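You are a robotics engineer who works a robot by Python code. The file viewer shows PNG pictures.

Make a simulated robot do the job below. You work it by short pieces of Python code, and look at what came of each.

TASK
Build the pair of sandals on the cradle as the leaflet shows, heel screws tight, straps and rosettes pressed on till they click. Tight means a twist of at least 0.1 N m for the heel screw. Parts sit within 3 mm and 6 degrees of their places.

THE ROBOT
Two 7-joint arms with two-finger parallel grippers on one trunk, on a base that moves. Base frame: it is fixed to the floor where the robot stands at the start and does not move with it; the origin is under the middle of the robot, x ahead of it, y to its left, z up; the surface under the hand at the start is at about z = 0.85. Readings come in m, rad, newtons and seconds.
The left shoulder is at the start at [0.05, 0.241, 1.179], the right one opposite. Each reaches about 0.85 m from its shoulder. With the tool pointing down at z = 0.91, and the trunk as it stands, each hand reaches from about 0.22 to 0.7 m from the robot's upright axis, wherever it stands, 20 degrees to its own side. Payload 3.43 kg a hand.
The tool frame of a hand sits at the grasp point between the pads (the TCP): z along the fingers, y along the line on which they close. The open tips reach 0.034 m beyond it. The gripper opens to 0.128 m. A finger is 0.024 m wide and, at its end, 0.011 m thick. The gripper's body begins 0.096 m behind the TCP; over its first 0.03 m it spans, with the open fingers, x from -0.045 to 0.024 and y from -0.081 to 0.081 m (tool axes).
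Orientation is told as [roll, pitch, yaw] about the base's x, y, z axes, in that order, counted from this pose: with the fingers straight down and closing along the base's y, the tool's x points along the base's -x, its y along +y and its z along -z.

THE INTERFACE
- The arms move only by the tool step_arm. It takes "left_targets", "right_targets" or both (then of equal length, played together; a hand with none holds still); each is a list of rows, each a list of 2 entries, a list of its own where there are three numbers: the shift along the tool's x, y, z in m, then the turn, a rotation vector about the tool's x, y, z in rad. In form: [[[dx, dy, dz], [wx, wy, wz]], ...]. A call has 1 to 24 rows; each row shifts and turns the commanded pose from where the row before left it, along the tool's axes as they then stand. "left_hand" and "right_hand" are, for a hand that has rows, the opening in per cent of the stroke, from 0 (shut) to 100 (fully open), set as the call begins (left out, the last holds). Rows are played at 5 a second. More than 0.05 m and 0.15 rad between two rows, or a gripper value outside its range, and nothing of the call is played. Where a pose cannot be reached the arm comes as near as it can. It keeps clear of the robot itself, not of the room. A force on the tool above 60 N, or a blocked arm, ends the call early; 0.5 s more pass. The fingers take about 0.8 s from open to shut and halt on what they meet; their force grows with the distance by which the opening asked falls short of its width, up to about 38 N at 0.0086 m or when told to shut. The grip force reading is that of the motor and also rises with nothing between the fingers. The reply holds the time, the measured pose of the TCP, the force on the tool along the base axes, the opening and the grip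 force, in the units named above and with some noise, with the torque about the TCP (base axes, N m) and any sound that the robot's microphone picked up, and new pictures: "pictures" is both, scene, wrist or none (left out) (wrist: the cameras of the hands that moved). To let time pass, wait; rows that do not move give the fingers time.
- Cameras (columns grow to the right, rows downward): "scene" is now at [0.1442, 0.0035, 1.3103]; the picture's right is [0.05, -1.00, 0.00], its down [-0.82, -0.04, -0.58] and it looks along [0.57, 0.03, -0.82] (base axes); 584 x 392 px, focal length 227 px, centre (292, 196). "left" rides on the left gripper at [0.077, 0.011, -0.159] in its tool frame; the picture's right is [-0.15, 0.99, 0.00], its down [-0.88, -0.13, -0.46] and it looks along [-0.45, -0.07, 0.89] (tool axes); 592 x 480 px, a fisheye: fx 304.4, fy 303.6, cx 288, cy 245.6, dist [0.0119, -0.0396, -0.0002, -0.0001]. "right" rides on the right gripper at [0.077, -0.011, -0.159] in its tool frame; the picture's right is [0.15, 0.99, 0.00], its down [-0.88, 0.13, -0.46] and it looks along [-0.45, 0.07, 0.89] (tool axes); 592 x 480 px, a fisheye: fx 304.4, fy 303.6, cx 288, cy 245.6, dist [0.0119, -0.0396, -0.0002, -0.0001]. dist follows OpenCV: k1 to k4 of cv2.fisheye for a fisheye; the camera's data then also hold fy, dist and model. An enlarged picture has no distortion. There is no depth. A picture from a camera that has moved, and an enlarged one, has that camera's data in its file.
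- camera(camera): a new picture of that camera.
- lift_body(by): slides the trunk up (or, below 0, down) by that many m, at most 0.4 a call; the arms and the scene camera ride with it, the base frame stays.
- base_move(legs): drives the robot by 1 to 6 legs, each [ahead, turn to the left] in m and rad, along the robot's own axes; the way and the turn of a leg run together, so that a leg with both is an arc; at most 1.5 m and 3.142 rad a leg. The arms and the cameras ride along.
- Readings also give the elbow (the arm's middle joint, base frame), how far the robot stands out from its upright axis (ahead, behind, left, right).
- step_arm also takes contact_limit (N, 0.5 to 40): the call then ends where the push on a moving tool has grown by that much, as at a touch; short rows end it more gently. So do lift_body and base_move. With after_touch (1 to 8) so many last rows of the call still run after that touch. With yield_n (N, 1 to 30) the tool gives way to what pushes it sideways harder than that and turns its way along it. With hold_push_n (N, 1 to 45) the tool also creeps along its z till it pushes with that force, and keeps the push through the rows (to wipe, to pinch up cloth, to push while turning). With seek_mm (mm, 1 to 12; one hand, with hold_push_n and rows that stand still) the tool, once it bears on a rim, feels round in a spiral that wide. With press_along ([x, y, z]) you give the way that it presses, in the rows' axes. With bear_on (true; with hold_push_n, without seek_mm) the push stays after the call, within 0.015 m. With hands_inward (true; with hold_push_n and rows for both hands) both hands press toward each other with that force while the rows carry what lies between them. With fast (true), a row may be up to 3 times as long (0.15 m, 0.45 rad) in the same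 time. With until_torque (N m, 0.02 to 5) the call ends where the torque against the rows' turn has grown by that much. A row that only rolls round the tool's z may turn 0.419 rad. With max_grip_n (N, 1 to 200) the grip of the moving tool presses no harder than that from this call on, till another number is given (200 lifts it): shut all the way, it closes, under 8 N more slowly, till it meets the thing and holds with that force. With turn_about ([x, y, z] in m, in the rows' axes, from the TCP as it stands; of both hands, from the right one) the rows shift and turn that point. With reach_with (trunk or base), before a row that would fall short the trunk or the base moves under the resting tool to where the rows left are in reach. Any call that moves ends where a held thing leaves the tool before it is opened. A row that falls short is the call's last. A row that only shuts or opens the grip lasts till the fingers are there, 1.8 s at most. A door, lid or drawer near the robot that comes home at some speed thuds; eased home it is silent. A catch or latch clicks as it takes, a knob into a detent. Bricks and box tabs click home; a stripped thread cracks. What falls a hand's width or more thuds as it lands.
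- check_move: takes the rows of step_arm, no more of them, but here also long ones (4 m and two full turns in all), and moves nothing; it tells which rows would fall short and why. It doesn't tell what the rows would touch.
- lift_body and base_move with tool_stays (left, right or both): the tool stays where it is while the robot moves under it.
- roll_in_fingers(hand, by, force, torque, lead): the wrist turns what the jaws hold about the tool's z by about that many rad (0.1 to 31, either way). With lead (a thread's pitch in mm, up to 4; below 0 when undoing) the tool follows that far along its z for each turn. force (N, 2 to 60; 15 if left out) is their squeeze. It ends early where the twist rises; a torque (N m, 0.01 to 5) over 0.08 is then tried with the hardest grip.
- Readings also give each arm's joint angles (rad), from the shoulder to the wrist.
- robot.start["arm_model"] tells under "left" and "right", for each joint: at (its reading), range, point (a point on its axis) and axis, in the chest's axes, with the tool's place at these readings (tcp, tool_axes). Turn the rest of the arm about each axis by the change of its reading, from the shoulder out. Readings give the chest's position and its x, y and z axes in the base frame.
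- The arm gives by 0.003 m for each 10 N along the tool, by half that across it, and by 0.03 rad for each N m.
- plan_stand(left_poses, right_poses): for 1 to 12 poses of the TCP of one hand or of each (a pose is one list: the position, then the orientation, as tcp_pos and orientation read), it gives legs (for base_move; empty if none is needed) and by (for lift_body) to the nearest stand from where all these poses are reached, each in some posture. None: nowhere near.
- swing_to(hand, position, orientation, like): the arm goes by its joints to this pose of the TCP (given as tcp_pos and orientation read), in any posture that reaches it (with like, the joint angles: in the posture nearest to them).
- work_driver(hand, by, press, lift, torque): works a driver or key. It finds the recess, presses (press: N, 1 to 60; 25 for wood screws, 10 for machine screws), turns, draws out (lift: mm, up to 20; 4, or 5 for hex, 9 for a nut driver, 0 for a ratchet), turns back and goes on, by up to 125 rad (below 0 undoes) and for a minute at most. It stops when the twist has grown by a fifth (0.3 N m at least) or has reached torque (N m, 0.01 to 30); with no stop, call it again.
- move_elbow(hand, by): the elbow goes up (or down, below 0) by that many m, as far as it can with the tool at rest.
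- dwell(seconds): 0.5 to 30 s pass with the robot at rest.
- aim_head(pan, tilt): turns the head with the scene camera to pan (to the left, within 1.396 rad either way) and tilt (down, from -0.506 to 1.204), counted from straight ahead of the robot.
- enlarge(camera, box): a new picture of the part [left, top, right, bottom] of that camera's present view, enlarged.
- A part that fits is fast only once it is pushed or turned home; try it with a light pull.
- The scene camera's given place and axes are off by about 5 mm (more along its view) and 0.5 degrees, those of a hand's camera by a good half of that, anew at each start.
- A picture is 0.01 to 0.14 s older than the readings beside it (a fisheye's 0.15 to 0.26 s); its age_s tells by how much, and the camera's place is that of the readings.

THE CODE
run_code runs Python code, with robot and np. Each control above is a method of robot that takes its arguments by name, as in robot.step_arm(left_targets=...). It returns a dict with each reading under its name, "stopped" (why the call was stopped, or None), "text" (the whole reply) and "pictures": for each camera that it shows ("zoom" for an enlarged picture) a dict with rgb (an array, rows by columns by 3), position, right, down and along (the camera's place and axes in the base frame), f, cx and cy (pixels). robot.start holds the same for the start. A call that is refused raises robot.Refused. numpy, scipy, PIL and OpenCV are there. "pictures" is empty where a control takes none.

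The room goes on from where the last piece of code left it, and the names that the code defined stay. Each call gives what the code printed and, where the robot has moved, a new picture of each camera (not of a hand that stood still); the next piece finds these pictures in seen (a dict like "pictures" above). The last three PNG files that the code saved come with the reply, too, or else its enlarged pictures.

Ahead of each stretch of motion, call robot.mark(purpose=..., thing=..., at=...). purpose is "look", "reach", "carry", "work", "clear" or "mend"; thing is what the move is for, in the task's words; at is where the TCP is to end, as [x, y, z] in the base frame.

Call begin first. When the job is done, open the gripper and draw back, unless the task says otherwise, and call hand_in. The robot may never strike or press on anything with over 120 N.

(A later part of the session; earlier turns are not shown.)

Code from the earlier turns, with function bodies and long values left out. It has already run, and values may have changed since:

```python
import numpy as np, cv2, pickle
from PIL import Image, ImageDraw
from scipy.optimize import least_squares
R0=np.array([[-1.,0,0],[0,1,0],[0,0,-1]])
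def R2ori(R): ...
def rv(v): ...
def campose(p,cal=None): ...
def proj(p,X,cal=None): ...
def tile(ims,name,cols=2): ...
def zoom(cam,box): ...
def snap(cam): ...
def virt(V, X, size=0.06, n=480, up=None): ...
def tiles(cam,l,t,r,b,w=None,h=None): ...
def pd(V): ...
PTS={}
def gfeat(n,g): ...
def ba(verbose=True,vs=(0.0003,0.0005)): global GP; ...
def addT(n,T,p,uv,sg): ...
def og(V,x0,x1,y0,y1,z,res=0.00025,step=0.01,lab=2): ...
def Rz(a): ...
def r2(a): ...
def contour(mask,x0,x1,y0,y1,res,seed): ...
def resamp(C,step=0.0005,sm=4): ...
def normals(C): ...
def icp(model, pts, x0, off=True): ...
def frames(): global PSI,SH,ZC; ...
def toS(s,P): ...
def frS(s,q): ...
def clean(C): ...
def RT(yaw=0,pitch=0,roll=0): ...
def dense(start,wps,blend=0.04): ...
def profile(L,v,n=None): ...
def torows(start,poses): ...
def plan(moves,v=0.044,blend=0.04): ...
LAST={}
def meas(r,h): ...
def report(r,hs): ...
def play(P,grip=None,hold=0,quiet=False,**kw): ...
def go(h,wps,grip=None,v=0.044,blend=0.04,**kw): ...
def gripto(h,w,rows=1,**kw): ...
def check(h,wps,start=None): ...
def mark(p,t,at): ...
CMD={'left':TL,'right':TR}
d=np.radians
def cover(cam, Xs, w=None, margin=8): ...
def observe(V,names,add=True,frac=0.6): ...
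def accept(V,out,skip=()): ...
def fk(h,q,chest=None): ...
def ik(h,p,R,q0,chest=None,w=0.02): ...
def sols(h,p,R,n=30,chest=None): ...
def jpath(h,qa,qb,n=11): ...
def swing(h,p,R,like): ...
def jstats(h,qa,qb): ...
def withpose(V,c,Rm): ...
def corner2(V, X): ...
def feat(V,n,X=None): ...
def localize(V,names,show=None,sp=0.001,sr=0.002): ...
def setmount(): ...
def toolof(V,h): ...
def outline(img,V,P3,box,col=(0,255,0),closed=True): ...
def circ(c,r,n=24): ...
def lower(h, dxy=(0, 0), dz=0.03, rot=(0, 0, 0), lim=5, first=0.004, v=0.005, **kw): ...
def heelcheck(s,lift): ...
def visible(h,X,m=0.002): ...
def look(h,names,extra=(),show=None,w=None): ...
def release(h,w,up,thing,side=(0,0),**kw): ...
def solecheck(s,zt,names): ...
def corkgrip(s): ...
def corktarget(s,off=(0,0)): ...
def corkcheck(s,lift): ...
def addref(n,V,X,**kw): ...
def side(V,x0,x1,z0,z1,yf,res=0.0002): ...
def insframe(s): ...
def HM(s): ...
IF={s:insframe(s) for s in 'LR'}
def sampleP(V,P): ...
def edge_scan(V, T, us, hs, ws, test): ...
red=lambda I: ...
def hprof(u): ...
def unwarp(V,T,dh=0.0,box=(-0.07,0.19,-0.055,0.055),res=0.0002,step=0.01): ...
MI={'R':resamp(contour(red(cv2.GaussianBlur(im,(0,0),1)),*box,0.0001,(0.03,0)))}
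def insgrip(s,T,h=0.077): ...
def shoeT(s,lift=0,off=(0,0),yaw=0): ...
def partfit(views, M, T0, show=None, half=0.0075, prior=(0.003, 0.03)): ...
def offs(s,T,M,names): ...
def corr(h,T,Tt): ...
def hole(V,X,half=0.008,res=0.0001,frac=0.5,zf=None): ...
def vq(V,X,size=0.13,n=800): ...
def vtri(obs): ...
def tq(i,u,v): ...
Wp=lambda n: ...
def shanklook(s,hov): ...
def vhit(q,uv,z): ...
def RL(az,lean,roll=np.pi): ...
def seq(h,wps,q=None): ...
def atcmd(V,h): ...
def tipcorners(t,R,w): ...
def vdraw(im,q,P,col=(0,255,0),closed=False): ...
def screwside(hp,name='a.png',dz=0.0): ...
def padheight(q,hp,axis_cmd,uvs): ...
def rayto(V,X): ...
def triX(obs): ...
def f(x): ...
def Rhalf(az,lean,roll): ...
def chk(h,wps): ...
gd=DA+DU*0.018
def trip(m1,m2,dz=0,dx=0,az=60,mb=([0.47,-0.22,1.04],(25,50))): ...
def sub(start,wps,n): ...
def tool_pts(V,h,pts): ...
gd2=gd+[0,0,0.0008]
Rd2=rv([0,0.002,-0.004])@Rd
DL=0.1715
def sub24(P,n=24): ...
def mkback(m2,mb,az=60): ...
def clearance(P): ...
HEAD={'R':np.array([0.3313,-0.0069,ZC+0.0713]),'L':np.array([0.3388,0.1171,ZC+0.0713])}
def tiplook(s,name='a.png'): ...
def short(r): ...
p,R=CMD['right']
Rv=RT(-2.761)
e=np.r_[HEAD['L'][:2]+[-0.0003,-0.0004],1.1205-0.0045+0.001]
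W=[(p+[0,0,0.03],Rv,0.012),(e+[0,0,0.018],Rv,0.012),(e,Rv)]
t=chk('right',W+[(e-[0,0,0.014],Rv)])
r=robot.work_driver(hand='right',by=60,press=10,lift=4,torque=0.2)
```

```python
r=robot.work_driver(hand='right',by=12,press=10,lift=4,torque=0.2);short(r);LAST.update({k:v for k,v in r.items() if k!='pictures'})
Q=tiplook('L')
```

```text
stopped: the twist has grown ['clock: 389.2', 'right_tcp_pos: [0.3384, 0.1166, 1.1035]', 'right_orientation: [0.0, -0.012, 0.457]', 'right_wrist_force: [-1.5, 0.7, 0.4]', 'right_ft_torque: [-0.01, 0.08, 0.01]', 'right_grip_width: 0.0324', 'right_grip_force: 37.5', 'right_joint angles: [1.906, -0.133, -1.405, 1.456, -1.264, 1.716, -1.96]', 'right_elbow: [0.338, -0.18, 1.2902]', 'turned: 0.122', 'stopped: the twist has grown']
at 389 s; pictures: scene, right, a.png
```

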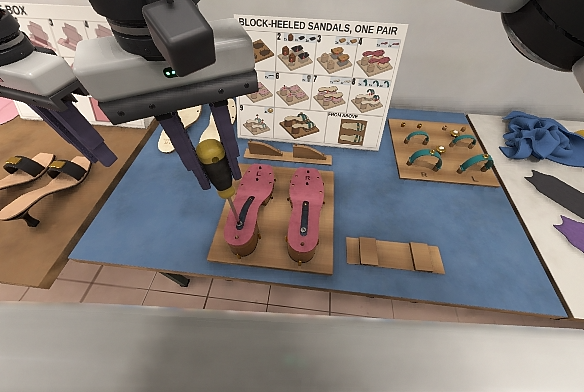

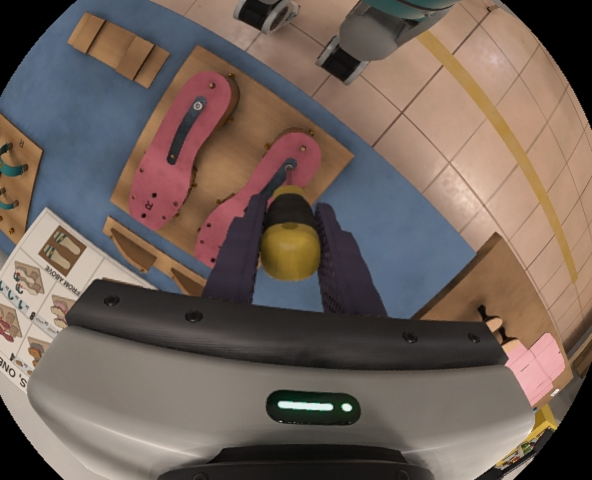

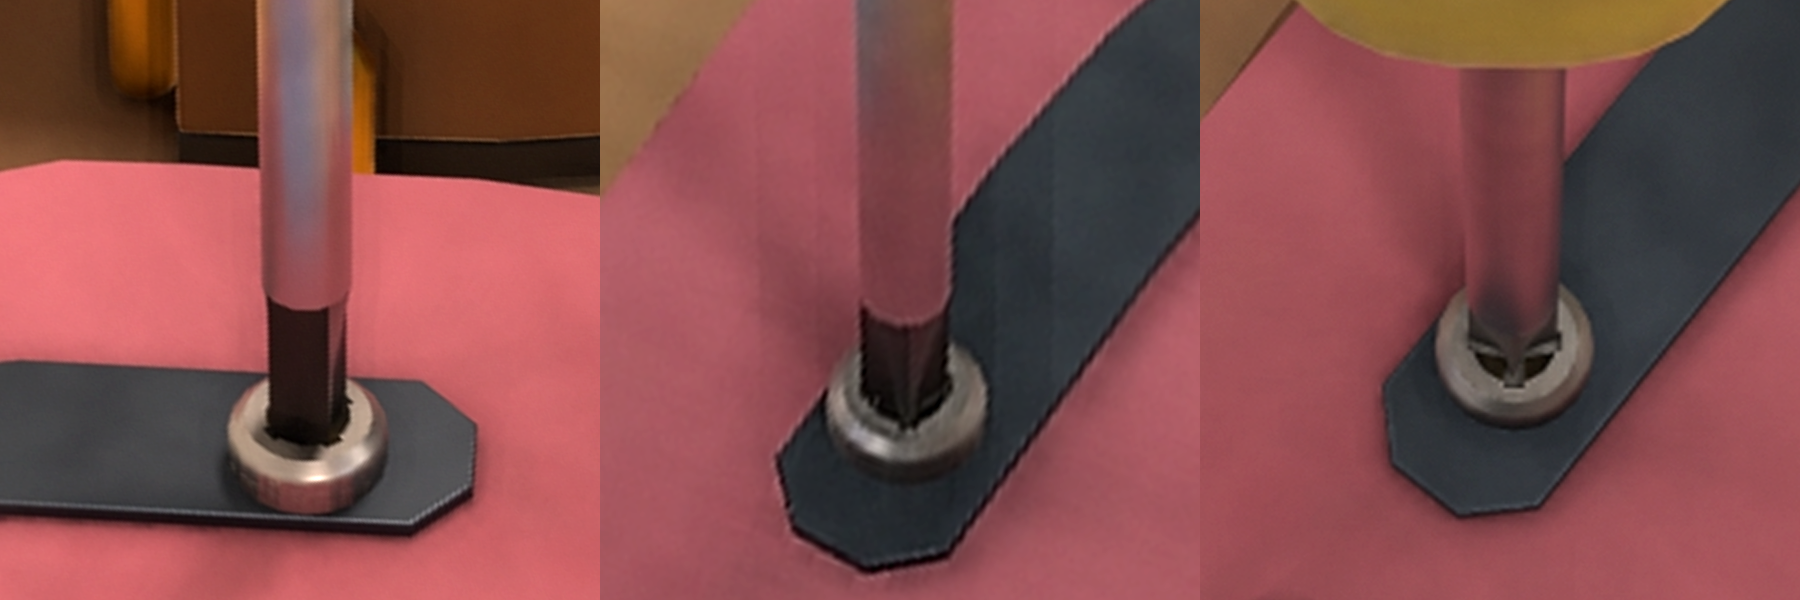

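```python
CMD['right']=meas(LAST,'right');p,R=CMD['right']
def mkret(mb,m2):
    return [(p+[0,0,0.03],RT(0.40),0.012),([0.40,0.03,1.145],Rz(d(-50))@rv([0,0,0])@R0,0.06),mb,m2,(gd+[0.06,0.0,0.085],Rd2,0.03),(gd+[0.008,0,0.03],Rd2,0.015),(gd2+[0,0,0.004],Rd2)]
for mb in (([0.52,-0.15,1.085],RL(30,45),0.1),([0.53,-0.20,1.07],RL(25,50),0.1)):
  for m2 in (([0.46,-0.38,0.992],RL(18,85),0.06),([0.47,-0.40,1.0],RL(18,78),0.06)):
    W=mkret(mb,m2);P=plan({'right':W},v=0.044)['right'];print(len(P),np.round(clearance(P),3),chk('right',sub24(P,23)+[(gd2,Rd2)])[:200])
print(np.array([np.r_[p_,p_+R_[:,2]*DL] for p_,R_ in P]).round(3))
```

```text
37 [0.948 0.949 0.098] right hand would fall short: row 19, 20, 21 (row 19: joint 3, 5 at its end (1 is at the shoulder); short by 0.01 m and 0.035 rad; another posture of the arm reaches the last pose; with reach_with the 
37 [0.945 0.949 0.094] right hand would fall short: row 21, 22, 23, 24 (row 21: joint 2, 3 at its end (1 is at the shoulder); short by 0.031 m and 0.07 rad; another posture of the arm reaches the last pose; with reach_with 
37 [0.947 0.949 0.083] right hand would fall short: row 19, 20, 21 (row 19: joint 3, 5 at its end (1 is at the shoulder); short by 0.02 m and 0.07 rad; another posture of the arm reaches the last pose; with reach_with the r
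37 [0.944 0.949 0.081] right hand would fall short: row 21, 22, 23, 24 (row 21: joint 2, 3 at its end (1 is at the shoulder); short by 0.032 m and 0.087 rad; another posture of the arm reaches the last pose; with reach_with
[[ 0.338  0.117  1.121  0.339  0.117  0.949]
 [ 0.342  0.111  1.134  0.342  0.111  0.963]
 [ 0.348  0.103  1.135  0.348  0.103  0.964]
 [ 0.355  0.094  1.137  0.355  0.094  0.965]
 [ 0.361  0.085  1.138  0.361  0.085  0.966]
 [ 0.367  0.076  1.139  0.367  0.076  0.967]
 [ 0.374  0.067  1.14   0.374  0.067  0.969]
 [ 0.38   0.058  1.141  0.38   0.058  0.97 ]
 [ 0.386  0.049  1.142  0.386  0.049  0.971]
 [ 0.393  0.04   1.144  0.393  0.04   0.972]
 [ 0.4    0.029  1.143  0.401  0.033  0.972]
 [ 0.408  0.016  1.14   0.411  0.026  0.969]
 [ 0.416  0.001  1.136  0.423  0.021  0.965]
 [ 0.425 -0.014  1.131  0.437  0.016  0.962]
 [ 0.434 -0.03   1.126  0.452  0.01   0.96 ]
 [ 0.442 -0.045  1.121  0.468  0.003  0.958]
 [ 0.451 -0.06   1.116  0.485 -0.005  0.957]
 [ 0.46  -0.075  1.111  0.502 -0.015  0.956]
 [ 0.468 -0.091  1.106  0.52  -0.026  0.956]
 [ 0.477 -0.106  1.101  0.538 -0.038  0.956]
 [ 0.485 -0.121  1.096  0.557 -0.051  0.956]
 [ 0.494 -0.136  1.091  0.575 -0.066  0.957]
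 [ 0.503 -0.151  1.086  0.593 -0.083  0.958]
 [ 0.511 -0.167  1.081  0.611 -0.101  0.958]
 [ 0.517 -0.187  1.074  0.628 -0.125  0.959]
 [ 0.518 -0.219  1.063  0.64  -0.159  0.959]
 [ 0.511 -0.259  1.049  0.645 -0.202  0.959]
 [ 0.501 -0.298  1.036  0.644 -0.242  0.96 ]
 [ 0.489 -0.337  1.022  0.639 -0.282  0.961]
 [ 0.473 -0.375  1.008  0.63  -0.323  0.962]
 [ 0.445 -0.403  0.992  0.609 -0.363  0.959]
 [ 0.408 -0.418  0.976  0.576 -0.396  0.952]
 [ 0.369 -0.429  0.961  0.54  -0.427  0.944]
 [ 0.333 -0.436  0.939  0.504 -0.447  0.927]
 [ 0.303 -0.437  0.908  0.473 -0.448  0.897]
 [ 0.287 -0.437  0.884  0.458 -0.448  0.873]
 [ 0.283 -0.437  0.871  0.454 -0.448  0.859]]
at 389 s; pictures: scene
```

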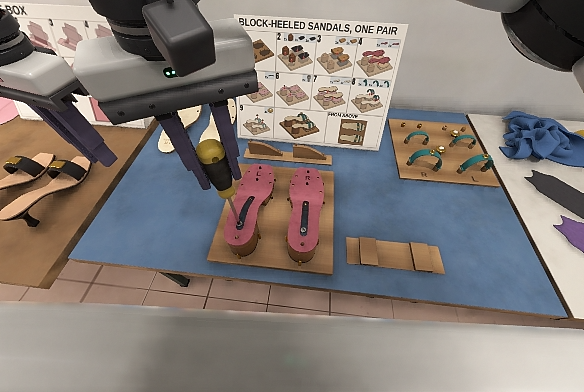

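```python
res_=[]
for mb in (([0.52,-0.13,1.04],RL(28,62),0.1),([0.52,-0.17,1.01],RL(25,75),0.1),([0.50,-0.10,1.02],RL(35,70),0.1),([0.52,-0.20,1.0],RL(10,80),0.1)):
  for m2 in (([0.46,-0.38,0.98],RL(18,88),0.06),([0.50,-0.36,0.98],RL(18,86),0.06),([0.46,-0.38,0.98],RL(0,88),0.06),([0.48,-0.34,0.98],RL(30,88),0.06)):
    W=mkret(mb,m2);P=plan({'right':W},v=0.044)['right'];k=len(P)
    PP=[P[i] for i in (1,6,11)]+sub24(P[14:],20)+[(gd2,Rd2)]
    print(mb[0],m2[0],np.round(R2ori(m2[1]),2),len(P),np.round(clearance(P),3),chk('right',PP)[:110])
```

```text
[0.52, -0.13, 1.04] [0.46, -0.38, 0.98] [-0.    1.54 -2.83] 38 [0.947 0.949 0.08 ] every row is in reach
[0.52, -0.13, 1.04] [0.5, -0.36, 0.98] [-0.    1.5  -2.83] 38 [0.944 0.949 0.067] every row is in reach
[0.52, -0.13, 1.04] [0.46, -0.38, 0.98] [-0.    1.54  3.14] 38 [0.947 0.949 0.076] every row is in reach
[0.52, -0.13, 1.04] [0.48, -0.34, 0.98] [-0.    1.54 -2.62] 38 [0.945 0.949 0.081] every row is in reach
[0.52, -0.17, 1.01] [0.46, -0.38, 0.98] [-0.    1.54 -2.83] 38 [0.947 0.948 0.074] every row is in reach
[0.52, -0.17, 1.01] [0.5, -0.36, 0.98] [-0.    1.5  -2.83] 38 [0.944 0.948 0.063] every row is in reach
[0.52, -0.17, 1.01] [0.46, -0.38, 0.98] [-0.    1.54  3.14] 38 [0.947 0.948 0.07 ] every row is in reach
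[0.52, -0.17, 1.01] [0.48, -0.34, 0.98] [-0.    1.54 -2.62] 38 [0.945 0.948 0.073] every row is in reach
[0.5, -0.1, 1.02] [0.46, -0.38, 0.98] [-0.    1.54 -2.83] 38 [0.947 0.947 0.098] every row is in reach
[0.5, -0.1, 1.02] [0.5, -0.36, 0.98] [-0.    1.5  -2.83] 38 [0.945 0.947 0.073] every row is in reach
[0.5, -0.1, 1.02] [0.46, -0.38, 0.98] [-0.    1.54  3.14] 38 [0.948 0.947 0.09 ] every row is in reach
[0.5, -0.1, 1.02] [0.48, -0.34, 0.98] [-0.    1.54 -2.62] 38 [0.946 0.947 0.098] every row is in reach
[0.52, -0.2, 1.0] [0.46, -0.38, 0.98] [-0.    1.54 -2.83] 39 [0.947 0.949 0.063] every row is in reach
[0.52, -0.2, 1.0] [0.5, -0.36, 0.98] [-0.    1.5  -2.83] 39 [0.944 0.949 0.054] every row is in reach
[0.52, -0.2, 1.0] [0.46, -0.38, 0.98] [-0.    1.54  3.14] 39 [0.947 0.949 0.06 ] every row is in reach
[0.52, -0.2, 1.0] [0.48, -0.34, 0.98] [-0.    1.54 -2.62] 39 [0.945 0.949 0.061] every row is in reach
at 389 s; pictures: scene
```

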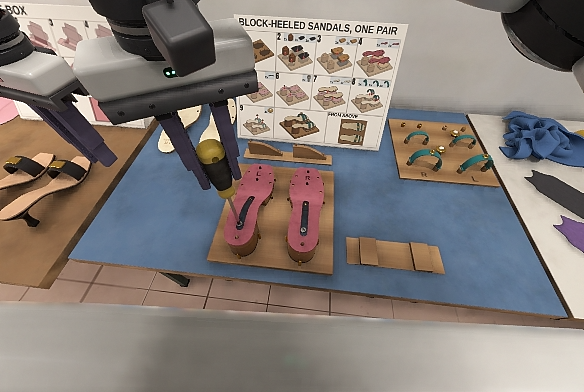

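```python
W=mkret(([0.52,-0.16,1.022],RL(26,72),0.1),([0.46,-0.38,0.985],RL(15,88),0.06))
P=plan({'right':W[:-1]},v=0.044)['right'];PP=[P[i] for i in (1,6,11)]+sub24(P[14:],20)+[(gd2,Rd2)];t=chk('right',PP);print(t,len(P),clearance(P))
if 'every row' in t:
    mark('carry','screwdriver',gd2)
    go('right',[(p+[0,0,0.008],R)],quiet=True)
    r=go('right',W[:-1]);print(r['right_joint angles'],r['right_elbow'])
    t=chk('right',[W[-1],(gd2-[0,0,0.003],Rd2)]);print(t)
    if 'every row' in t and not r['stopped']:
        go('right',[(gd2+[0,0,0.006],Rd2)],v=0.02,quiet=True)
        r=lower('right',(0,0),0.009,lim=3,first=0.002,v=0.002)
```

```text
every row is in reach 37 (np.float64(0.9561544291308952), np.float64(0.949412396729044), np.float64(0.07719501890414748))
right t=398.9 tcp [ 288.7 -436.6  896.3] err [-2.2  0.1  0.4] mrad [-3. -3. -2.] F [0.2, 0.2, -1.5] T [-0.01, 0.06, 0.01] w 0.0324 gf 37.8
  STOP: None | ["right joints allow a turn about the tool's z of: [2.618, -3.316]"]
[-1.159, 0.344, 0.496, 2.164, -2.859, -0.372, 0.333] [-0.2046, -0.3529, 1.0476]
every row is in reach
right t=401.4 tcp [ 280.9 -436.1  865.6] err [-2.   0.6  1.9] mrad [-3. -5. -1.] F [0.2, -0.8, 0.4] T [-0.02, 0.04, -0.02] w 0.0324 gf 37.8
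  STOP: None | ["right joints allow a turn about the tool's z of: [2.793, -3.316]"]
at 401 s; pictures: scene, right
```

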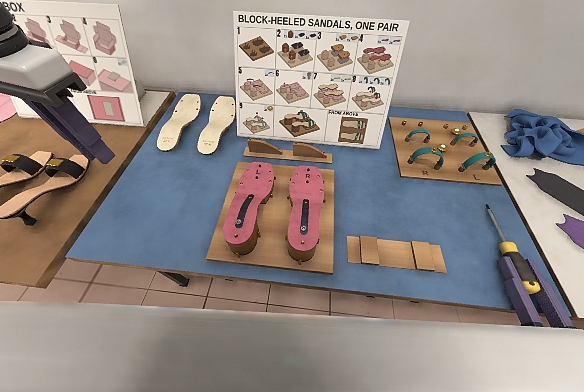

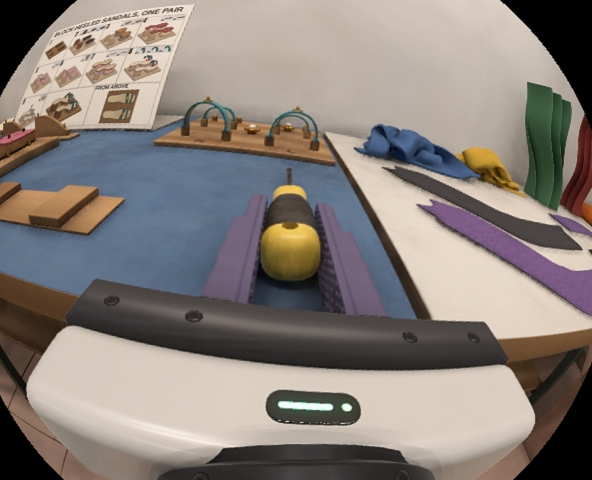

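```python
VS2=tiles('scene',145,85,250,160);VL2=cover('left',[[.60,.27,.865],[.60,.39,.865],[.63,.27,.87],[.63,.39,.87]],w=60)
sock0={'L':[(0.8310,0.4145,'lf'),(0.8272,0.3587,'rf'),(0.7728,0.4150,'lr'),(0.7873,0.3495,'rr')],'R':[(0.8233,0.2930,'lf'),(0.8198,0.2372,'rf'),(0.7837,0.2953,'lr'),(0.7606,0.2265,'rr')]}
SO={};sh=[]
for a in 'LR':
    SO[a]={}
    for x,y,n in sock0[a]:
        P,im,dd=hole(VS2,[x-0.001,y,0.8575],half=0.009);SO[a][n]=P;sh.append(cv2.resize(im,(120,120)))
tile(sh,'b.png',8)
def sockfit(a,t):
    M={n:np.array(v)+[0,0,t-0.0035] for n,v in HM(a).items() if n in SO[a]};c,_=campose(VS2[0])
    def pose(x): return np.array([x[0],x[1],IF[a][0][2]]),Rz(x[2])@rv([0,d(-15.49),0])
    def f(x):
        T=pose(x);r=[]
        for n in M:
            v=T[1]@M[n]+T[0]-c;dr=SO[a][n]-c;dr=dr/np.linalg.norm(dr);r.append(v-dr*(v@dr))
        return np.ravel(r)*1000
    s_=least_squares(f,[0.65,0.39 if a=='L' else 0.27,-0.065],x_scale=1e-3);return pose(s_.x),np.abs(s_.fun).max(),s_.x
ims=[]
for t in (0.006,0.009):
    T,e,x=sockfit('L',t);print(t,e,x)
    for V in (VS2,VL2): ims.append(unwarp(V,T,t-0.0035,(-0.07,0.0,-0.04,0.04),0.00017))
tile(ims,'a.png',4)
```

```text
0.006 0.14724892298645376 [ 0.6699  0.3857 -0.0643]
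0.009 0.11413700578383201 [ 0.6666  0.3835 -0.0664]
at 401 s; pictures: b.png, a.png
```

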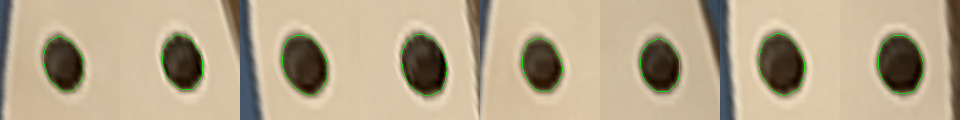

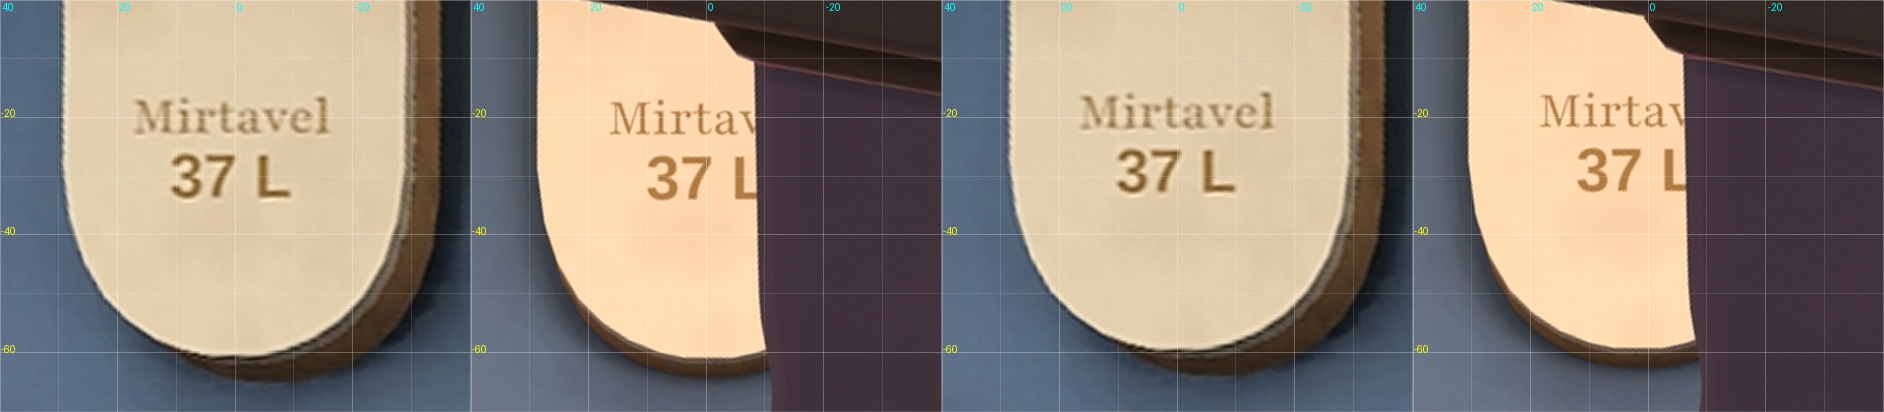

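```python
TS=0.008
SKF={a:sockfit(a,TS)[0] for a in 'LR'}
def sockgrip(T,dh): return T[1]@[-0.013,0,0.061+0.0012+0.034+dh]+T[0],T[1]@R0
# lying frames use the insole's underside (0.0035 below its top); the placed frame has the underside at 0.061
for a in 'RL':
    g,Rg=sockgrip(SKF[a],-0.003);tgt,Rt=sockgrip(shoeT(a),0);print(a,g,tgt,np.degrees(R2ori(Rg)))
    print(chk('left',[(g-Rg[:,2]*0.05,Rg),(g,Rg),(g+[0,0,0.09],Rg),(tgt+[0,0,0.05],Rt),(tgt,Rt)])[:250])
p0,R_=CMD['right'];p0=np.r_[p0[:2],0.8662]
park=(np.array([0.52,-0.30,1.02]),RL(15,25))
for m2 in (([0.46,-0.38,0.975],RL(15,86),0.06),([0.50,-0.38,0.975],RL(10,82),0.06)):
  for mb in (([0.56,-0.29,0.99],RL(18,60),0.06),([0.58,-0.33,1.0],RL(10,55),0.06)):
    W=[(p0+[0.008,0,0.03],Rd2,0.015),(p0+[0.06,0,0.075],Rd2,0.03),m2,mb,park];P=plan({'right':W})['right']
    print(len(P),chk('right',sub24(P,20)+[([0.48,0.11,0.96],RL(-4,25)),([0.66,-0.47,0.93],RL(-4,28))])[:200])
```

```text
R [0.6227 0.267  0.896 ] [ 0.3362 -0.0068  0.9617] [  0.   -15.49  -3.78]
every row is in reach
L [0.6304 0.3867 0.896 ] [0.3443 0.1166 0.9617] [  0.     -15.49    -3.7647]
every row is in reach
15 every row is in reach
15 every row is in reach
16 every row is in reach
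16 every row is in reach
at 401 s; pictures: scene
```

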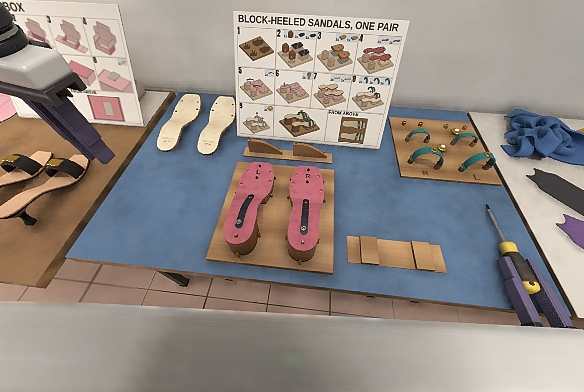

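```python
mark('clear','screwdriver',park[0]);gripto('right',0.056,quiet=True)
s='R';g,Rg=sockgrip(SKF[s],-0.003);tgt,Rt=sockgrip(shoeT(s),0)
W=[(p0+[0.008,0,0.03],Rd2,0.015),(p0+[0.06,0,0.075],Rd2,0.03),([0.46,-0.38,0.975],RL(15,86),0.06),([0.56,-0.29,0.995],RL(18,58),0.06),park]
Wl=[(g-Rg[:,2]*0.06,Rg,0.03),(g-Rg[:,2]*0.022,Rg)]
mark('reach','sock R',g)
r=play(plan({'right':W,'left':Wl}),{'left':0.076},hold=2);print(r['right_joint angles'])
T=SKF[s];Vl=cover('left',[T[1]@[u,w_,0.066]+T[0] for u in (-.06,-.02,.02) for w_ in (-.03,.03)]+[T[1]@[.107,-.033,.0235]+T[0]]);Vc=atcmd(Vl,'left')
im=unwarp(Vc,T,0.0045,(-0.07,0.13,-0.05,0.05),0.0002);outline(im,None,np.c_[MI[s],0*MI[s][:,0]],(-0.07,0.13,-0.05,0.05));Image.fromarray(im).save('a.png')
```

```text
right t=405.7 tcp [ 518.1 -301.1 1020.1] err [-1.9 -1.1  0.1] mrad [ 2. -2. -3.] F [0.3, 0.6, 0.0] T [-0.01, -0.02, -0.02] w 0.0563 gf 0.1
left t=405.7 tcp [615.9 266.8 918.2] err [-0.9 -0.6  1. ] mrad [ 9. -4.  1.] F [-0.3, -0.8, -0.2] T [-0.04, -0.01, -0.01] w 0.076 gf 0.0
  STOP: None | ["left joints allow a turn about the tool's z of: [3.491, -2.443]", "right joints allow a turn about the tool's z of: [2.793, -3.491]"]
[0.929, 0.902, -0.52, 1.909, -2.005, 1.765, 0.391]
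at 406 s; pictures: scene, right, left, a.png
```

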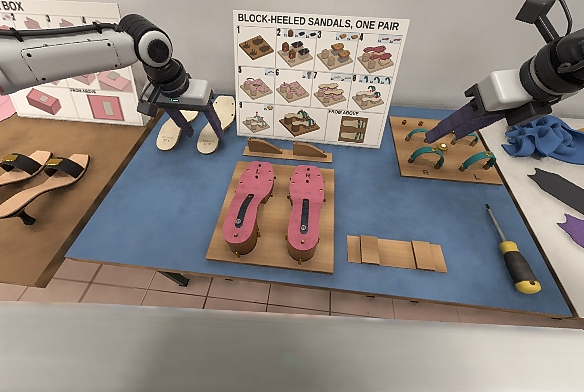

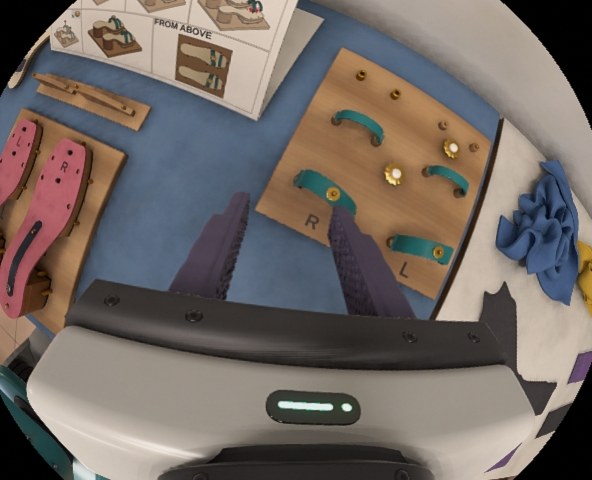

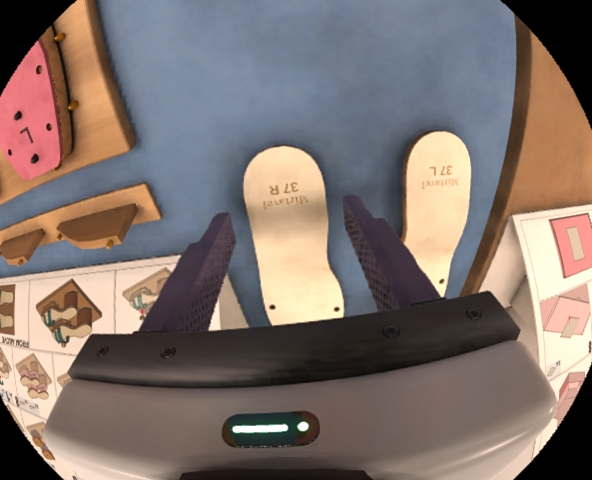

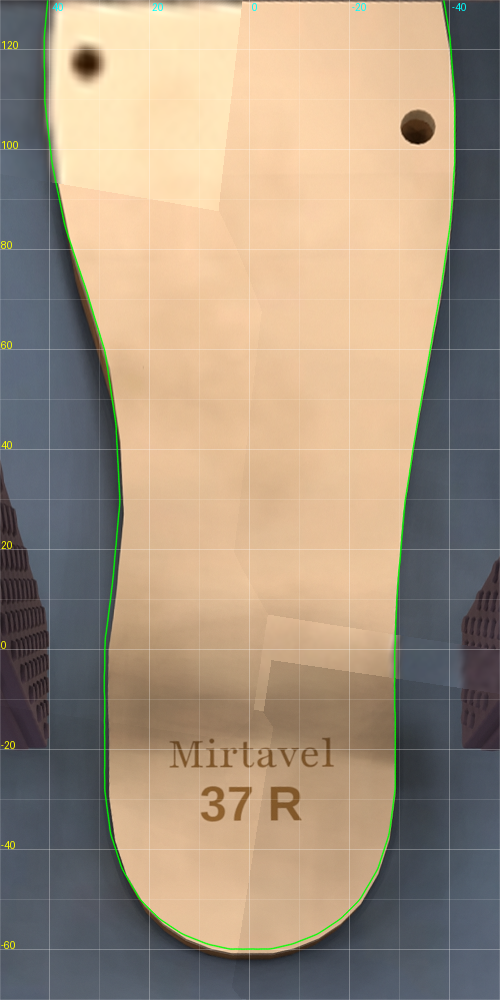

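```python
ps=snap('scene');pr=snap('right');pl=snap('left')
tile([ps,pr,pl],'a.png',3)
print(proj(ps,[[0.673,0.196,0.85],[0.652,-0.235,0.85],[0.80,0.19,1.08],[0.78,-0.24,1.08]]))
print(proj(pr,[[0.673,0.196,0.85],[0.652,-0.235,0.85],[0.80,0.19,1.08],[0.78,-0.24,1.08]]))
print(LAST['text'])
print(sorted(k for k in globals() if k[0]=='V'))
print({k:np.round(v,4).tolist() for k,v in PTS.items()})
```

```text
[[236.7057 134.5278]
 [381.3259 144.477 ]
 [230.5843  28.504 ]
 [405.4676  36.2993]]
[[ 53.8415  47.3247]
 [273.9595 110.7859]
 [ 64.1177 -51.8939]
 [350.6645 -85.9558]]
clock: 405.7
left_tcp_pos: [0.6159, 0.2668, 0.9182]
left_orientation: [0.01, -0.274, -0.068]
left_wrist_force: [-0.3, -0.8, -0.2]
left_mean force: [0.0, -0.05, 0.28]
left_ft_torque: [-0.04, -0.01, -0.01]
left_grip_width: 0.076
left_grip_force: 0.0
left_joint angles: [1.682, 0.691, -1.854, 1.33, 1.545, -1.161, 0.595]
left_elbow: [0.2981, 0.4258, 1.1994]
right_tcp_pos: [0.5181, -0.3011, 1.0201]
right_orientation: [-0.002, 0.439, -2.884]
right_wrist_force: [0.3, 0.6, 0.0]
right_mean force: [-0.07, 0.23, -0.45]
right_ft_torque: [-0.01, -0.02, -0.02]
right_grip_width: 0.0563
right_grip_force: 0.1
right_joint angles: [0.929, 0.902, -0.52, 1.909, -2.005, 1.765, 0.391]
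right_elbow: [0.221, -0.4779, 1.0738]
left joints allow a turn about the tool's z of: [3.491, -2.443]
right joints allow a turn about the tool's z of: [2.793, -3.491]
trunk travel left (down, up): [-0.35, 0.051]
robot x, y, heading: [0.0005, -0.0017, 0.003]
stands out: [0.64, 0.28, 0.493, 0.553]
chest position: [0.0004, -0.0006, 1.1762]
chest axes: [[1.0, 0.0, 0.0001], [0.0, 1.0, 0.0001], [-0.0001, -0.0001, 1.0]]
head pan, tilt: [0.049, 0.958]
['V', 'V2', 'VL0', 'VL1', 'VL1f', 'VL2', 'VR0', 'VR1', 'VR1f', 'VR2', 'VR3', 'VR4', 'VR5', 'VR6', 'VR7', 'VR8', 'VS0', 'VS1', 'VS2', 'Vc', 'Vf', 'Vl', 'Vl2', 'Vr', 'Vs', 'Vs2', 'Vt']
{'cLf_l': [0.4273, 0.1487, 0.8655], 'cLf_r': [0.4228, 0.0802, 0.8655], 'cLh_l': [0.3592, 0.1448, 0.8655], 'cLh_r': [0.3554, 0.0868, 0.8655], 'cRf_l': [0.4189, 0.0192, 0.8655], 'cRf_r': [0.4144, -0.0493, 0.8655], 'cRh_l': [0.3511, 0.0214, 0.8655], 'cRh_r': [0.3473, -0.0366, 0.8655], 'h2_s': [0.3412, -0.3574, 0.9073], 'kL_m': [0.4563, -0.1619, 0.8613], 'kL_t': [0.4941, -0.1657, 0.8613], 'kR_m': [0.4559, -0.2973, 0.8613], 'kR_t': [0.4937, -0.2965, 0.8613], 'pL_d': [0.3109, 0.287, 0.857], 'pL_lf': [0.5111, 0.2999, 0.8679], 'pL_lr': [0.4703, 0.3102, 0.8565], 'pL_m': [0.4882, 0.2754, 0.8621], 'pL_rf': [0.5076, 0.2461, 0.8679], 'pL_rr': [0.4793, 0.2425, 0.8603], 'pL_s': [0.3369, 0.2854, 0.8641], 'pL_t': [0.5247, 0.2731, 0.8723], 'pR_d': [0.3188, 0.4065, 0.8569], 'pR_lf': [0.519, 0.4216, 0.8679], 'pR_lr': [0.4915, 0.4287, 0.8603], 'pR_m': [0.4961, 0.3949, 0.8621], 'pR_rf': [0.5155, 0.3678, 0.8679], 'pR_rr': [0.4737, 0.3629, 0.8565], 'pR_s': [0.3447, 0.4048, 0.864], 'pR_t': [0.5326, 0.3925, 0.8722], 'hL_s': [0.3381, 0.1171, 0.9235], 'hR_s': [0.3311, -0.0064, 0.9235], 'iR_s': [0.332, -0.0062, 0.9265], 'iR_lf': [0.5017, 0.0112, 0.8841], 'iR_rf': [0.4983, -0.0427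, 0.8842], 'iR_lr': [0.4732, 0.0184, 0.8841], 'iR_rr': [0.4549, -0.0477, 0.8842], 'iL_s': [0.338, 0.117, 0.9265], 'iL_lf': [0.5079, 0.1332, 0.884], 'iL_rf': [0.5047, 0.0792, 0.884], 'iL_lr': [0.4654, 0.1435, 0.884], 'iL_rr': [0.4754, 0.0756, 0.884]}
at 406 s; pictures: a.png
```

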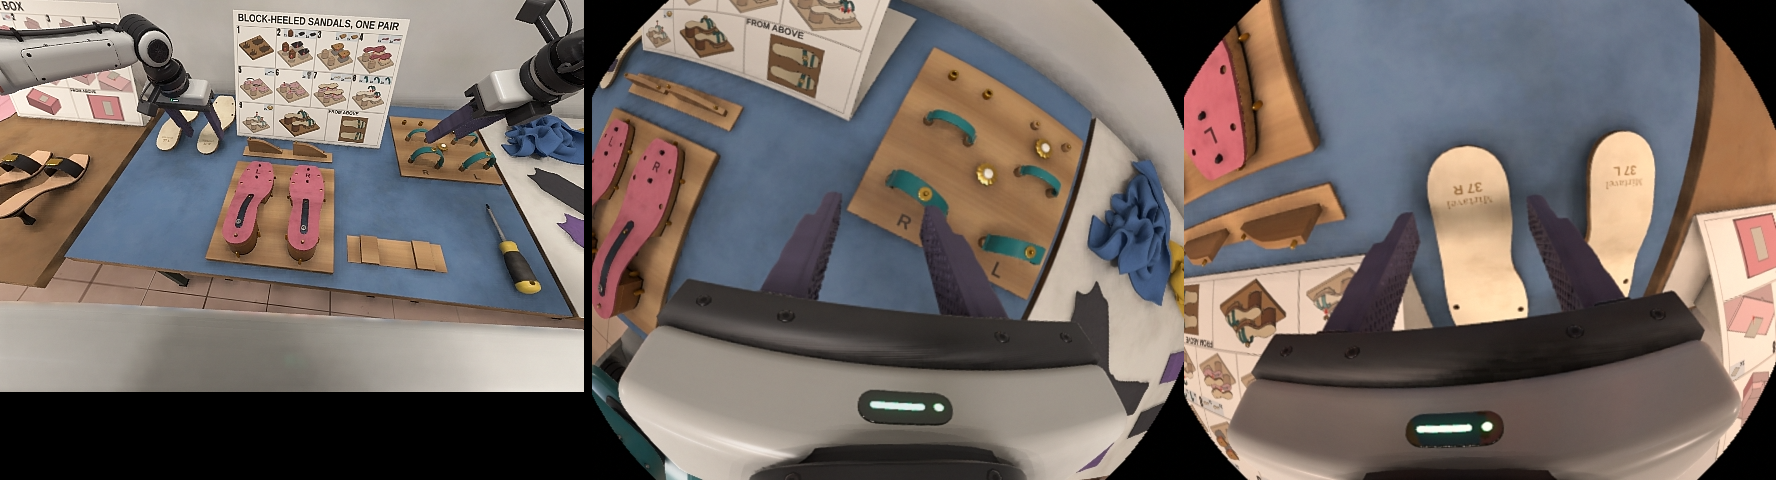

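```python
z1=zoom('scene',[305,62,402,112]);z2=zoom('scene',[232,98,329,145]);z3=zoom('scene',[345,66,400,108])
tile([z1,z2,z3],'a.png',2)
INSn=[k for k in PTS if k[0]=='i']
Vs=cover('scene',[PTS[n] for n in INSn]+[PTS[n] for n in PTS if n[0]=='c'])
ims=[]
out,ims=observe(Vs,INSn+[n for n in PTS if n[0]=='c'])
tile(ims,'b.png',9)
for n in INSn:
    s_,k=n[1],n[3:]
    print(n,np.round((toS(s_,out[n])-HM(s_)[k])*1000,2))
```

```text
iR_s [2.4  0.48]; iR_lf [-0.67 -0.34]; iR_rf [-0.45 -0.28]; iR_lr [-0.72 -0.48]; iR_rr [-0.41 -0.48]; iL_s [-1.54 -1.98]; iL_lf [ 0.28 -2.19]; iL_rf [ 0.06 -2.08]; iL_lr [ 0.38 -2.01]; iL_rr [ 0.1  -1.99]; cLf_l [ 0.9  -0.39]; cLf_r [-0.24 -0.52]; cLh_l [-0.05 -0.05]; cLh_r [1.74 1.22]; cRf_l [-0.05 -0.05]; cRf_r [-0.68  0.57]; cRh_l [-0.05 -0.05]; cRh_r [-0.05 -0.05]; 
iR_s [ 3.12  0.93 -0.54]
iR_lf [ 0.54  0.19 -0.39]
iR_rf [ 0.81  0.19 -0.33]
iR_lr [ 0.6  -0.1  -0.43]
iR_rr [ 0.86 -0.09 -0.37]
iL_s [-2.71 -2.08 -0.5 ]
iL_lf [-0.28 -0.71 -0.5 ]
iL_rf [-0.15 -0.7  -0.5 ]
iL_lr [-0.36 -0.8  -0.5 ]
iL_rr [-0.08 -0.71 -0.5 ]
at 406 s; pictures: a.png, b.png
```

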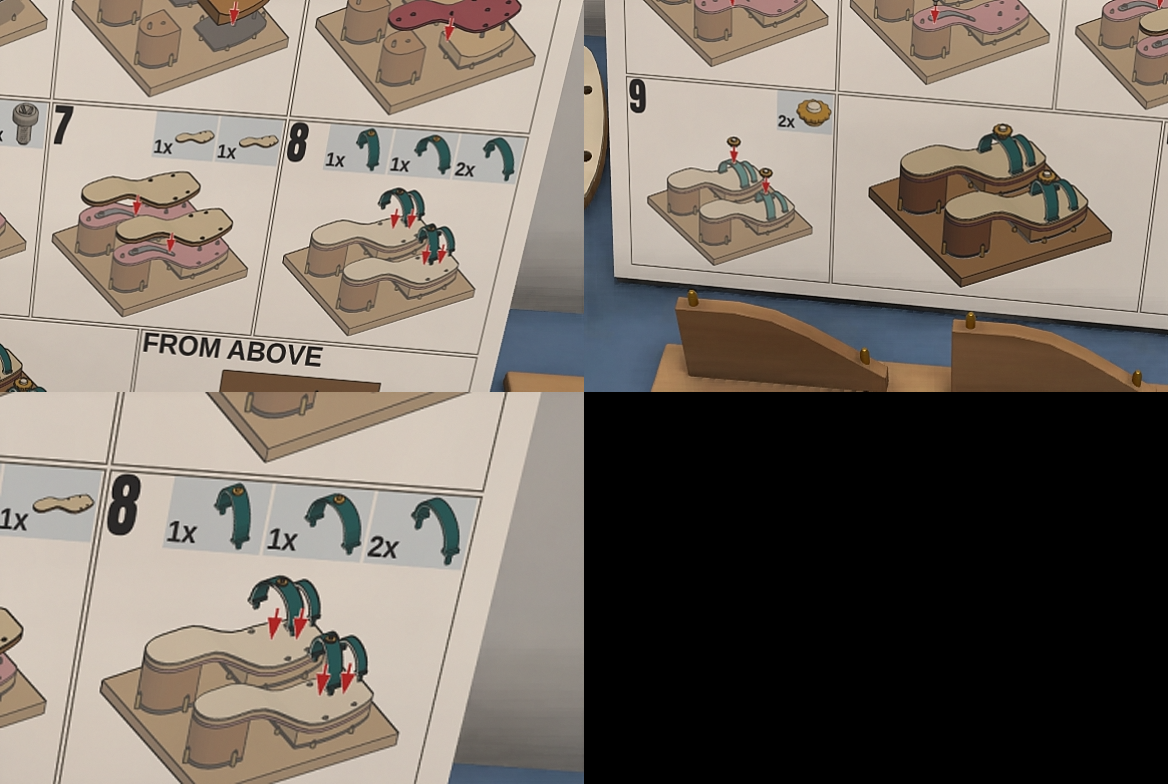

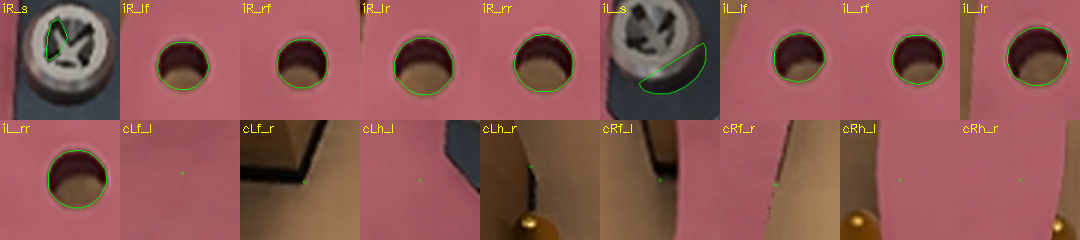

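```python
for n in INSn:
    if n[3:]!='s': PTS[n]=out[n].copy()
INS=[n for n in INSn if n[3:]!='s']
s='R';g,Rg=sockgrip(SKF['R'],-0.003);print(g,CMD['left'][0],np.linalg.norm(g-CMD['left'][0]))
mark('reach','sock 37 R',g)
r=go('left',[(g,Rg)],v=0.012,contact_limit=8)
if not r['stopped']:
    r=gripto('left',0.0,rows=1,max_grip_n=30)
    r=play({'left':[CMD['left']]},hold=1)
    Vl=cover('left',[SKF['R'][1]@[u,w,hprof(u)+0.008]+SKF['R'][0] for u,w in[(-0.06,0),(-0.04,.025),(-0.04,-.025),(0,0),(.107,-.033),(.12,.033)]],w=160)
    Vs=cover('scene',[SKF['R'][1]@[u,w,hprof(u)+0.008]+SKF['R'][0] for u,w in[(-0.06,0),(0,0),(.107,-.033),(.12,.033),(.15,-.026)]])
    tile([virt(Vl,g+[0,0,-0.03],0.16,700),virt(Vs,g+[0,0,-0.03],0.16,700)],'a.png')
```

```text
[0.6227 0.267  0.896 ] [0.6168 0.2674 0.9172] 0.02200000000000003
left t=407.2 tcp [622.  268.3 898.6] err [-0.7  1.3  2.6] mrad [ 9. -4.  1.] F [-0.5, 0.2, 0.4] T [-0.01, 0.01, 0.01] w 0.076 gf 0.0
  STOP: None | ["left joints allow a turn about the tool's z of: [3.491, -2.443]"]
left t=408.6 tcp [622.  268.5 899. ] err [-0.7  1.5  3. ] mrad [ 9. -4.  1.] F [0.3, -0.2, 0.7] T [-0.02, 0.0, 0.02] w 0.0575 gf 30.2
  STOP: None | ["left joints allow a turn about the tool's z of: [3.491, -2.443]"]
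left t=409.1 tcp [622.  268.5 899. ] err [-0.7  1.5  3. ] mrad [ 9. -4.  1.] F [1.0, -1.1, -0.3] T [-0.04, -0.01, 0.01] w 0.0575 gf 29.5
  STOP: None | ["left joints allow a turn about the tool's z of: [3.491, -2.443]"]
at 409 s; pictures: scene, left, a.png
```

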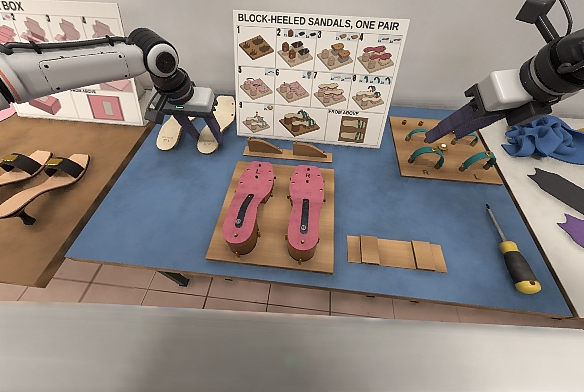

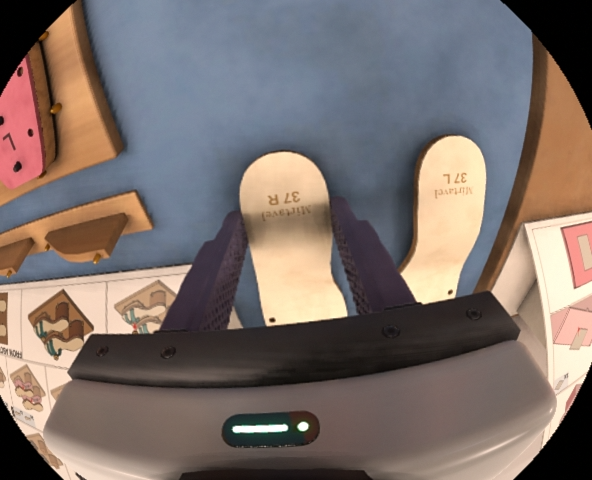

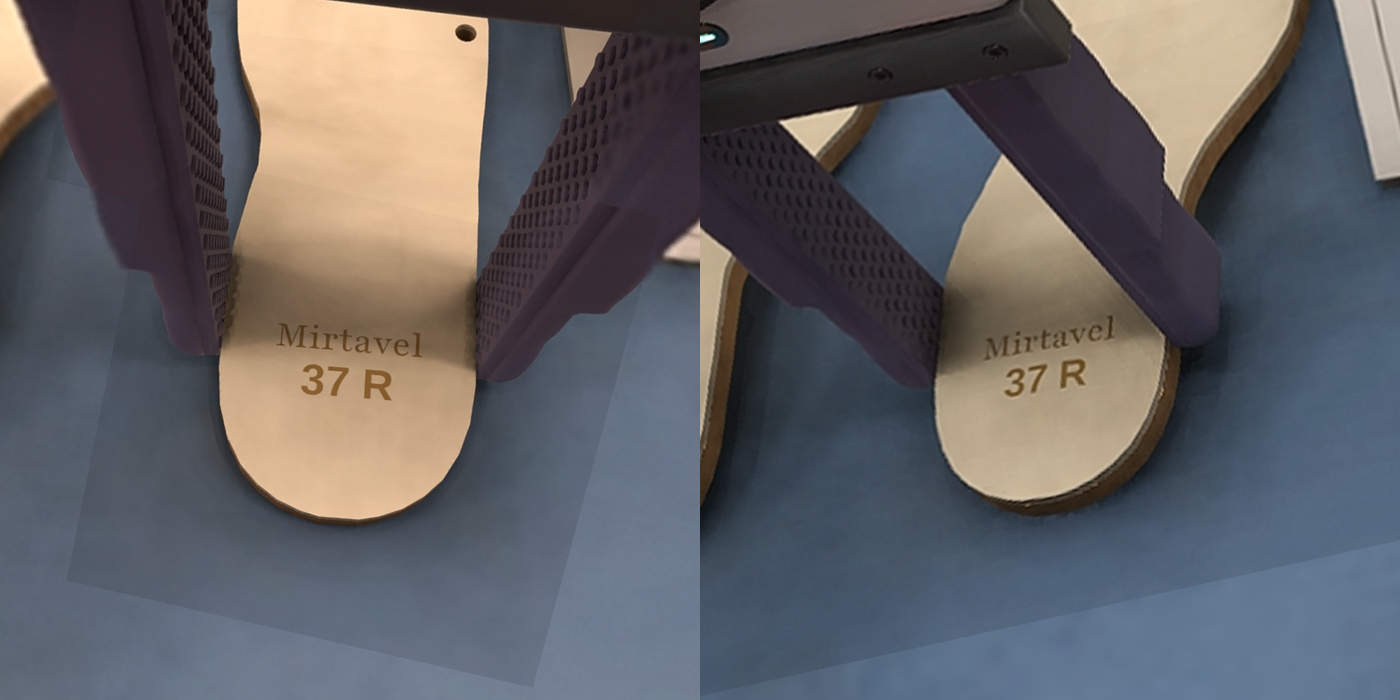

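```python
TtR=shoeT('R',0,(0.0007,0.0001));tgt,Rt=sockgrip(TtR,0)
hov=tgt+[0,0,0.022]
mark('carry','sock 37 R',tgt)
wps=[(g+[-0.01,0,0.07],Rg,0.04),(np.array([0.43,0.255,1.03]),Rt,0.08),(np.r_[tgt[:2],1.03]+[0.0,0.0,0],Rt,0.035),(hov,Rt)]
print(chk('left',wps))
r=go('left',wps,v=0.04,hold=2)
```

```text
every row is in reach
left t=412.8 tcp [335.7  -9.2 984. ] err [-1.2 -2.5  0.3] mrad [ 3. -1.  1.] F [-0.6, 0.7, -0.2] T [0.02, 0.03, 0.0] w 0.0575 gf 29.6
  STOP: None | ["left joints allow a turn about the tool's z of: [4.538, -2.094]"]
at 413 s; pictures: scene, left
```

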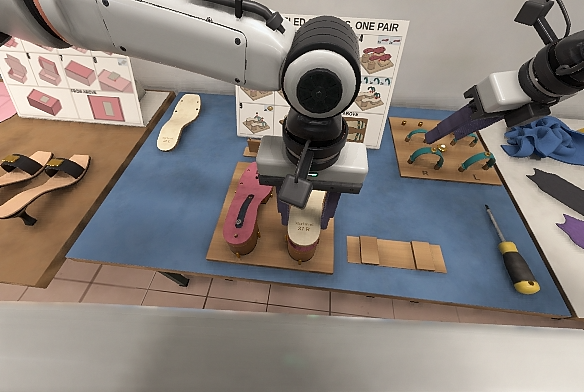

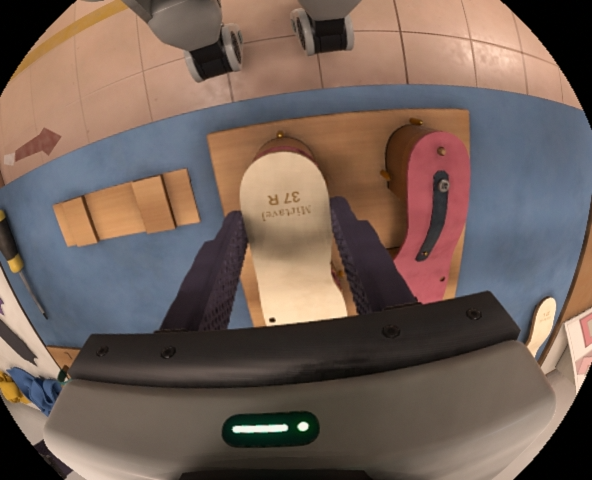

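```python
TSK=0.0078
def HS(s): return {k:np.array(v)+[0,0,TSK-0.0005] for k,v in HM(s).items() if k in('lf','rf','lr','rr')}
M=HS('R');T0=(TtR[0]+[-0.001,-0.002,0.022],TtR[1])
ims=[]
refs=[n for n in INS if n[1]=='L']
Vr=look('right',refs,[T0[1]@M[k]+T0[0] for k in M],show=ims)
Vl=cover('left',[T0[1]@[u,w,hprof(u)+0.008]+T0[0] for u,w in[(-0.06,0),(-0.04,.025),(-0.04,-.025),(0,0),(.107,-.033)]]+[PTS['iL_rr'],PTS['iL_lr'],frS('L',[-.045,0,.068]),frS('L',[-.018,0,.068])],w=100)
Vs=cover('scene',[T0[1]@[u,w,hprof(u)+0.008]+T0[0] for u,w in[(-0.06,0),(-0.04,.025),(-0.04,-.025),(0,0),(0.03,0)]])
tile(ims,'b.png',8)
tile([virt(Vr,frS('R',[0.13,0.0,0.04]),0.2,700),unwarp(Vr,T0,TSK-0.0005,(0.06,0.2,-0.06,0.06)),unwarp(Vs,T0,TSK-0.0005,(-0.075,0.065,-0.05,0.05))],'a.png',3)
```

```text
cam corr [ 1.66 -0.54 -0.8  -2.05 -1.71 -1.41] res {'iL_rf': 0.01, 'iL_rr': 0.02}
tool-cmd [-2.05  0.4   1.33] mrad [-1.2 -4.  -4.6]
at 413 s; pictures: b.png
```

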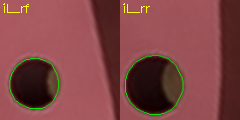

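```python
tile([virt(Vr,frS('R',[0.13,0.0,0.04]),0.2,660),unwarp(Vr,T0,TSK-0.0005,(0.06,0.2,-0.06,0.06)),unwarp(Vs,T0,TSK-0.0005,(-0.075,0.065,-0.05,0.05))],'a.png',3)
tile([virt(Vl,frS('R',[-0.02,0.0,0.08]),0.14,660),unwarp(Vl,T0,TSK-0.0005,(-0.075,0.13,-0.05,0.05)),virt(Vs,frS('R',[-0.03,0.0,0.08]),0.12,660)],'b.png',3)
```

```text
at 413 s; pictures: a.png, b.png
```

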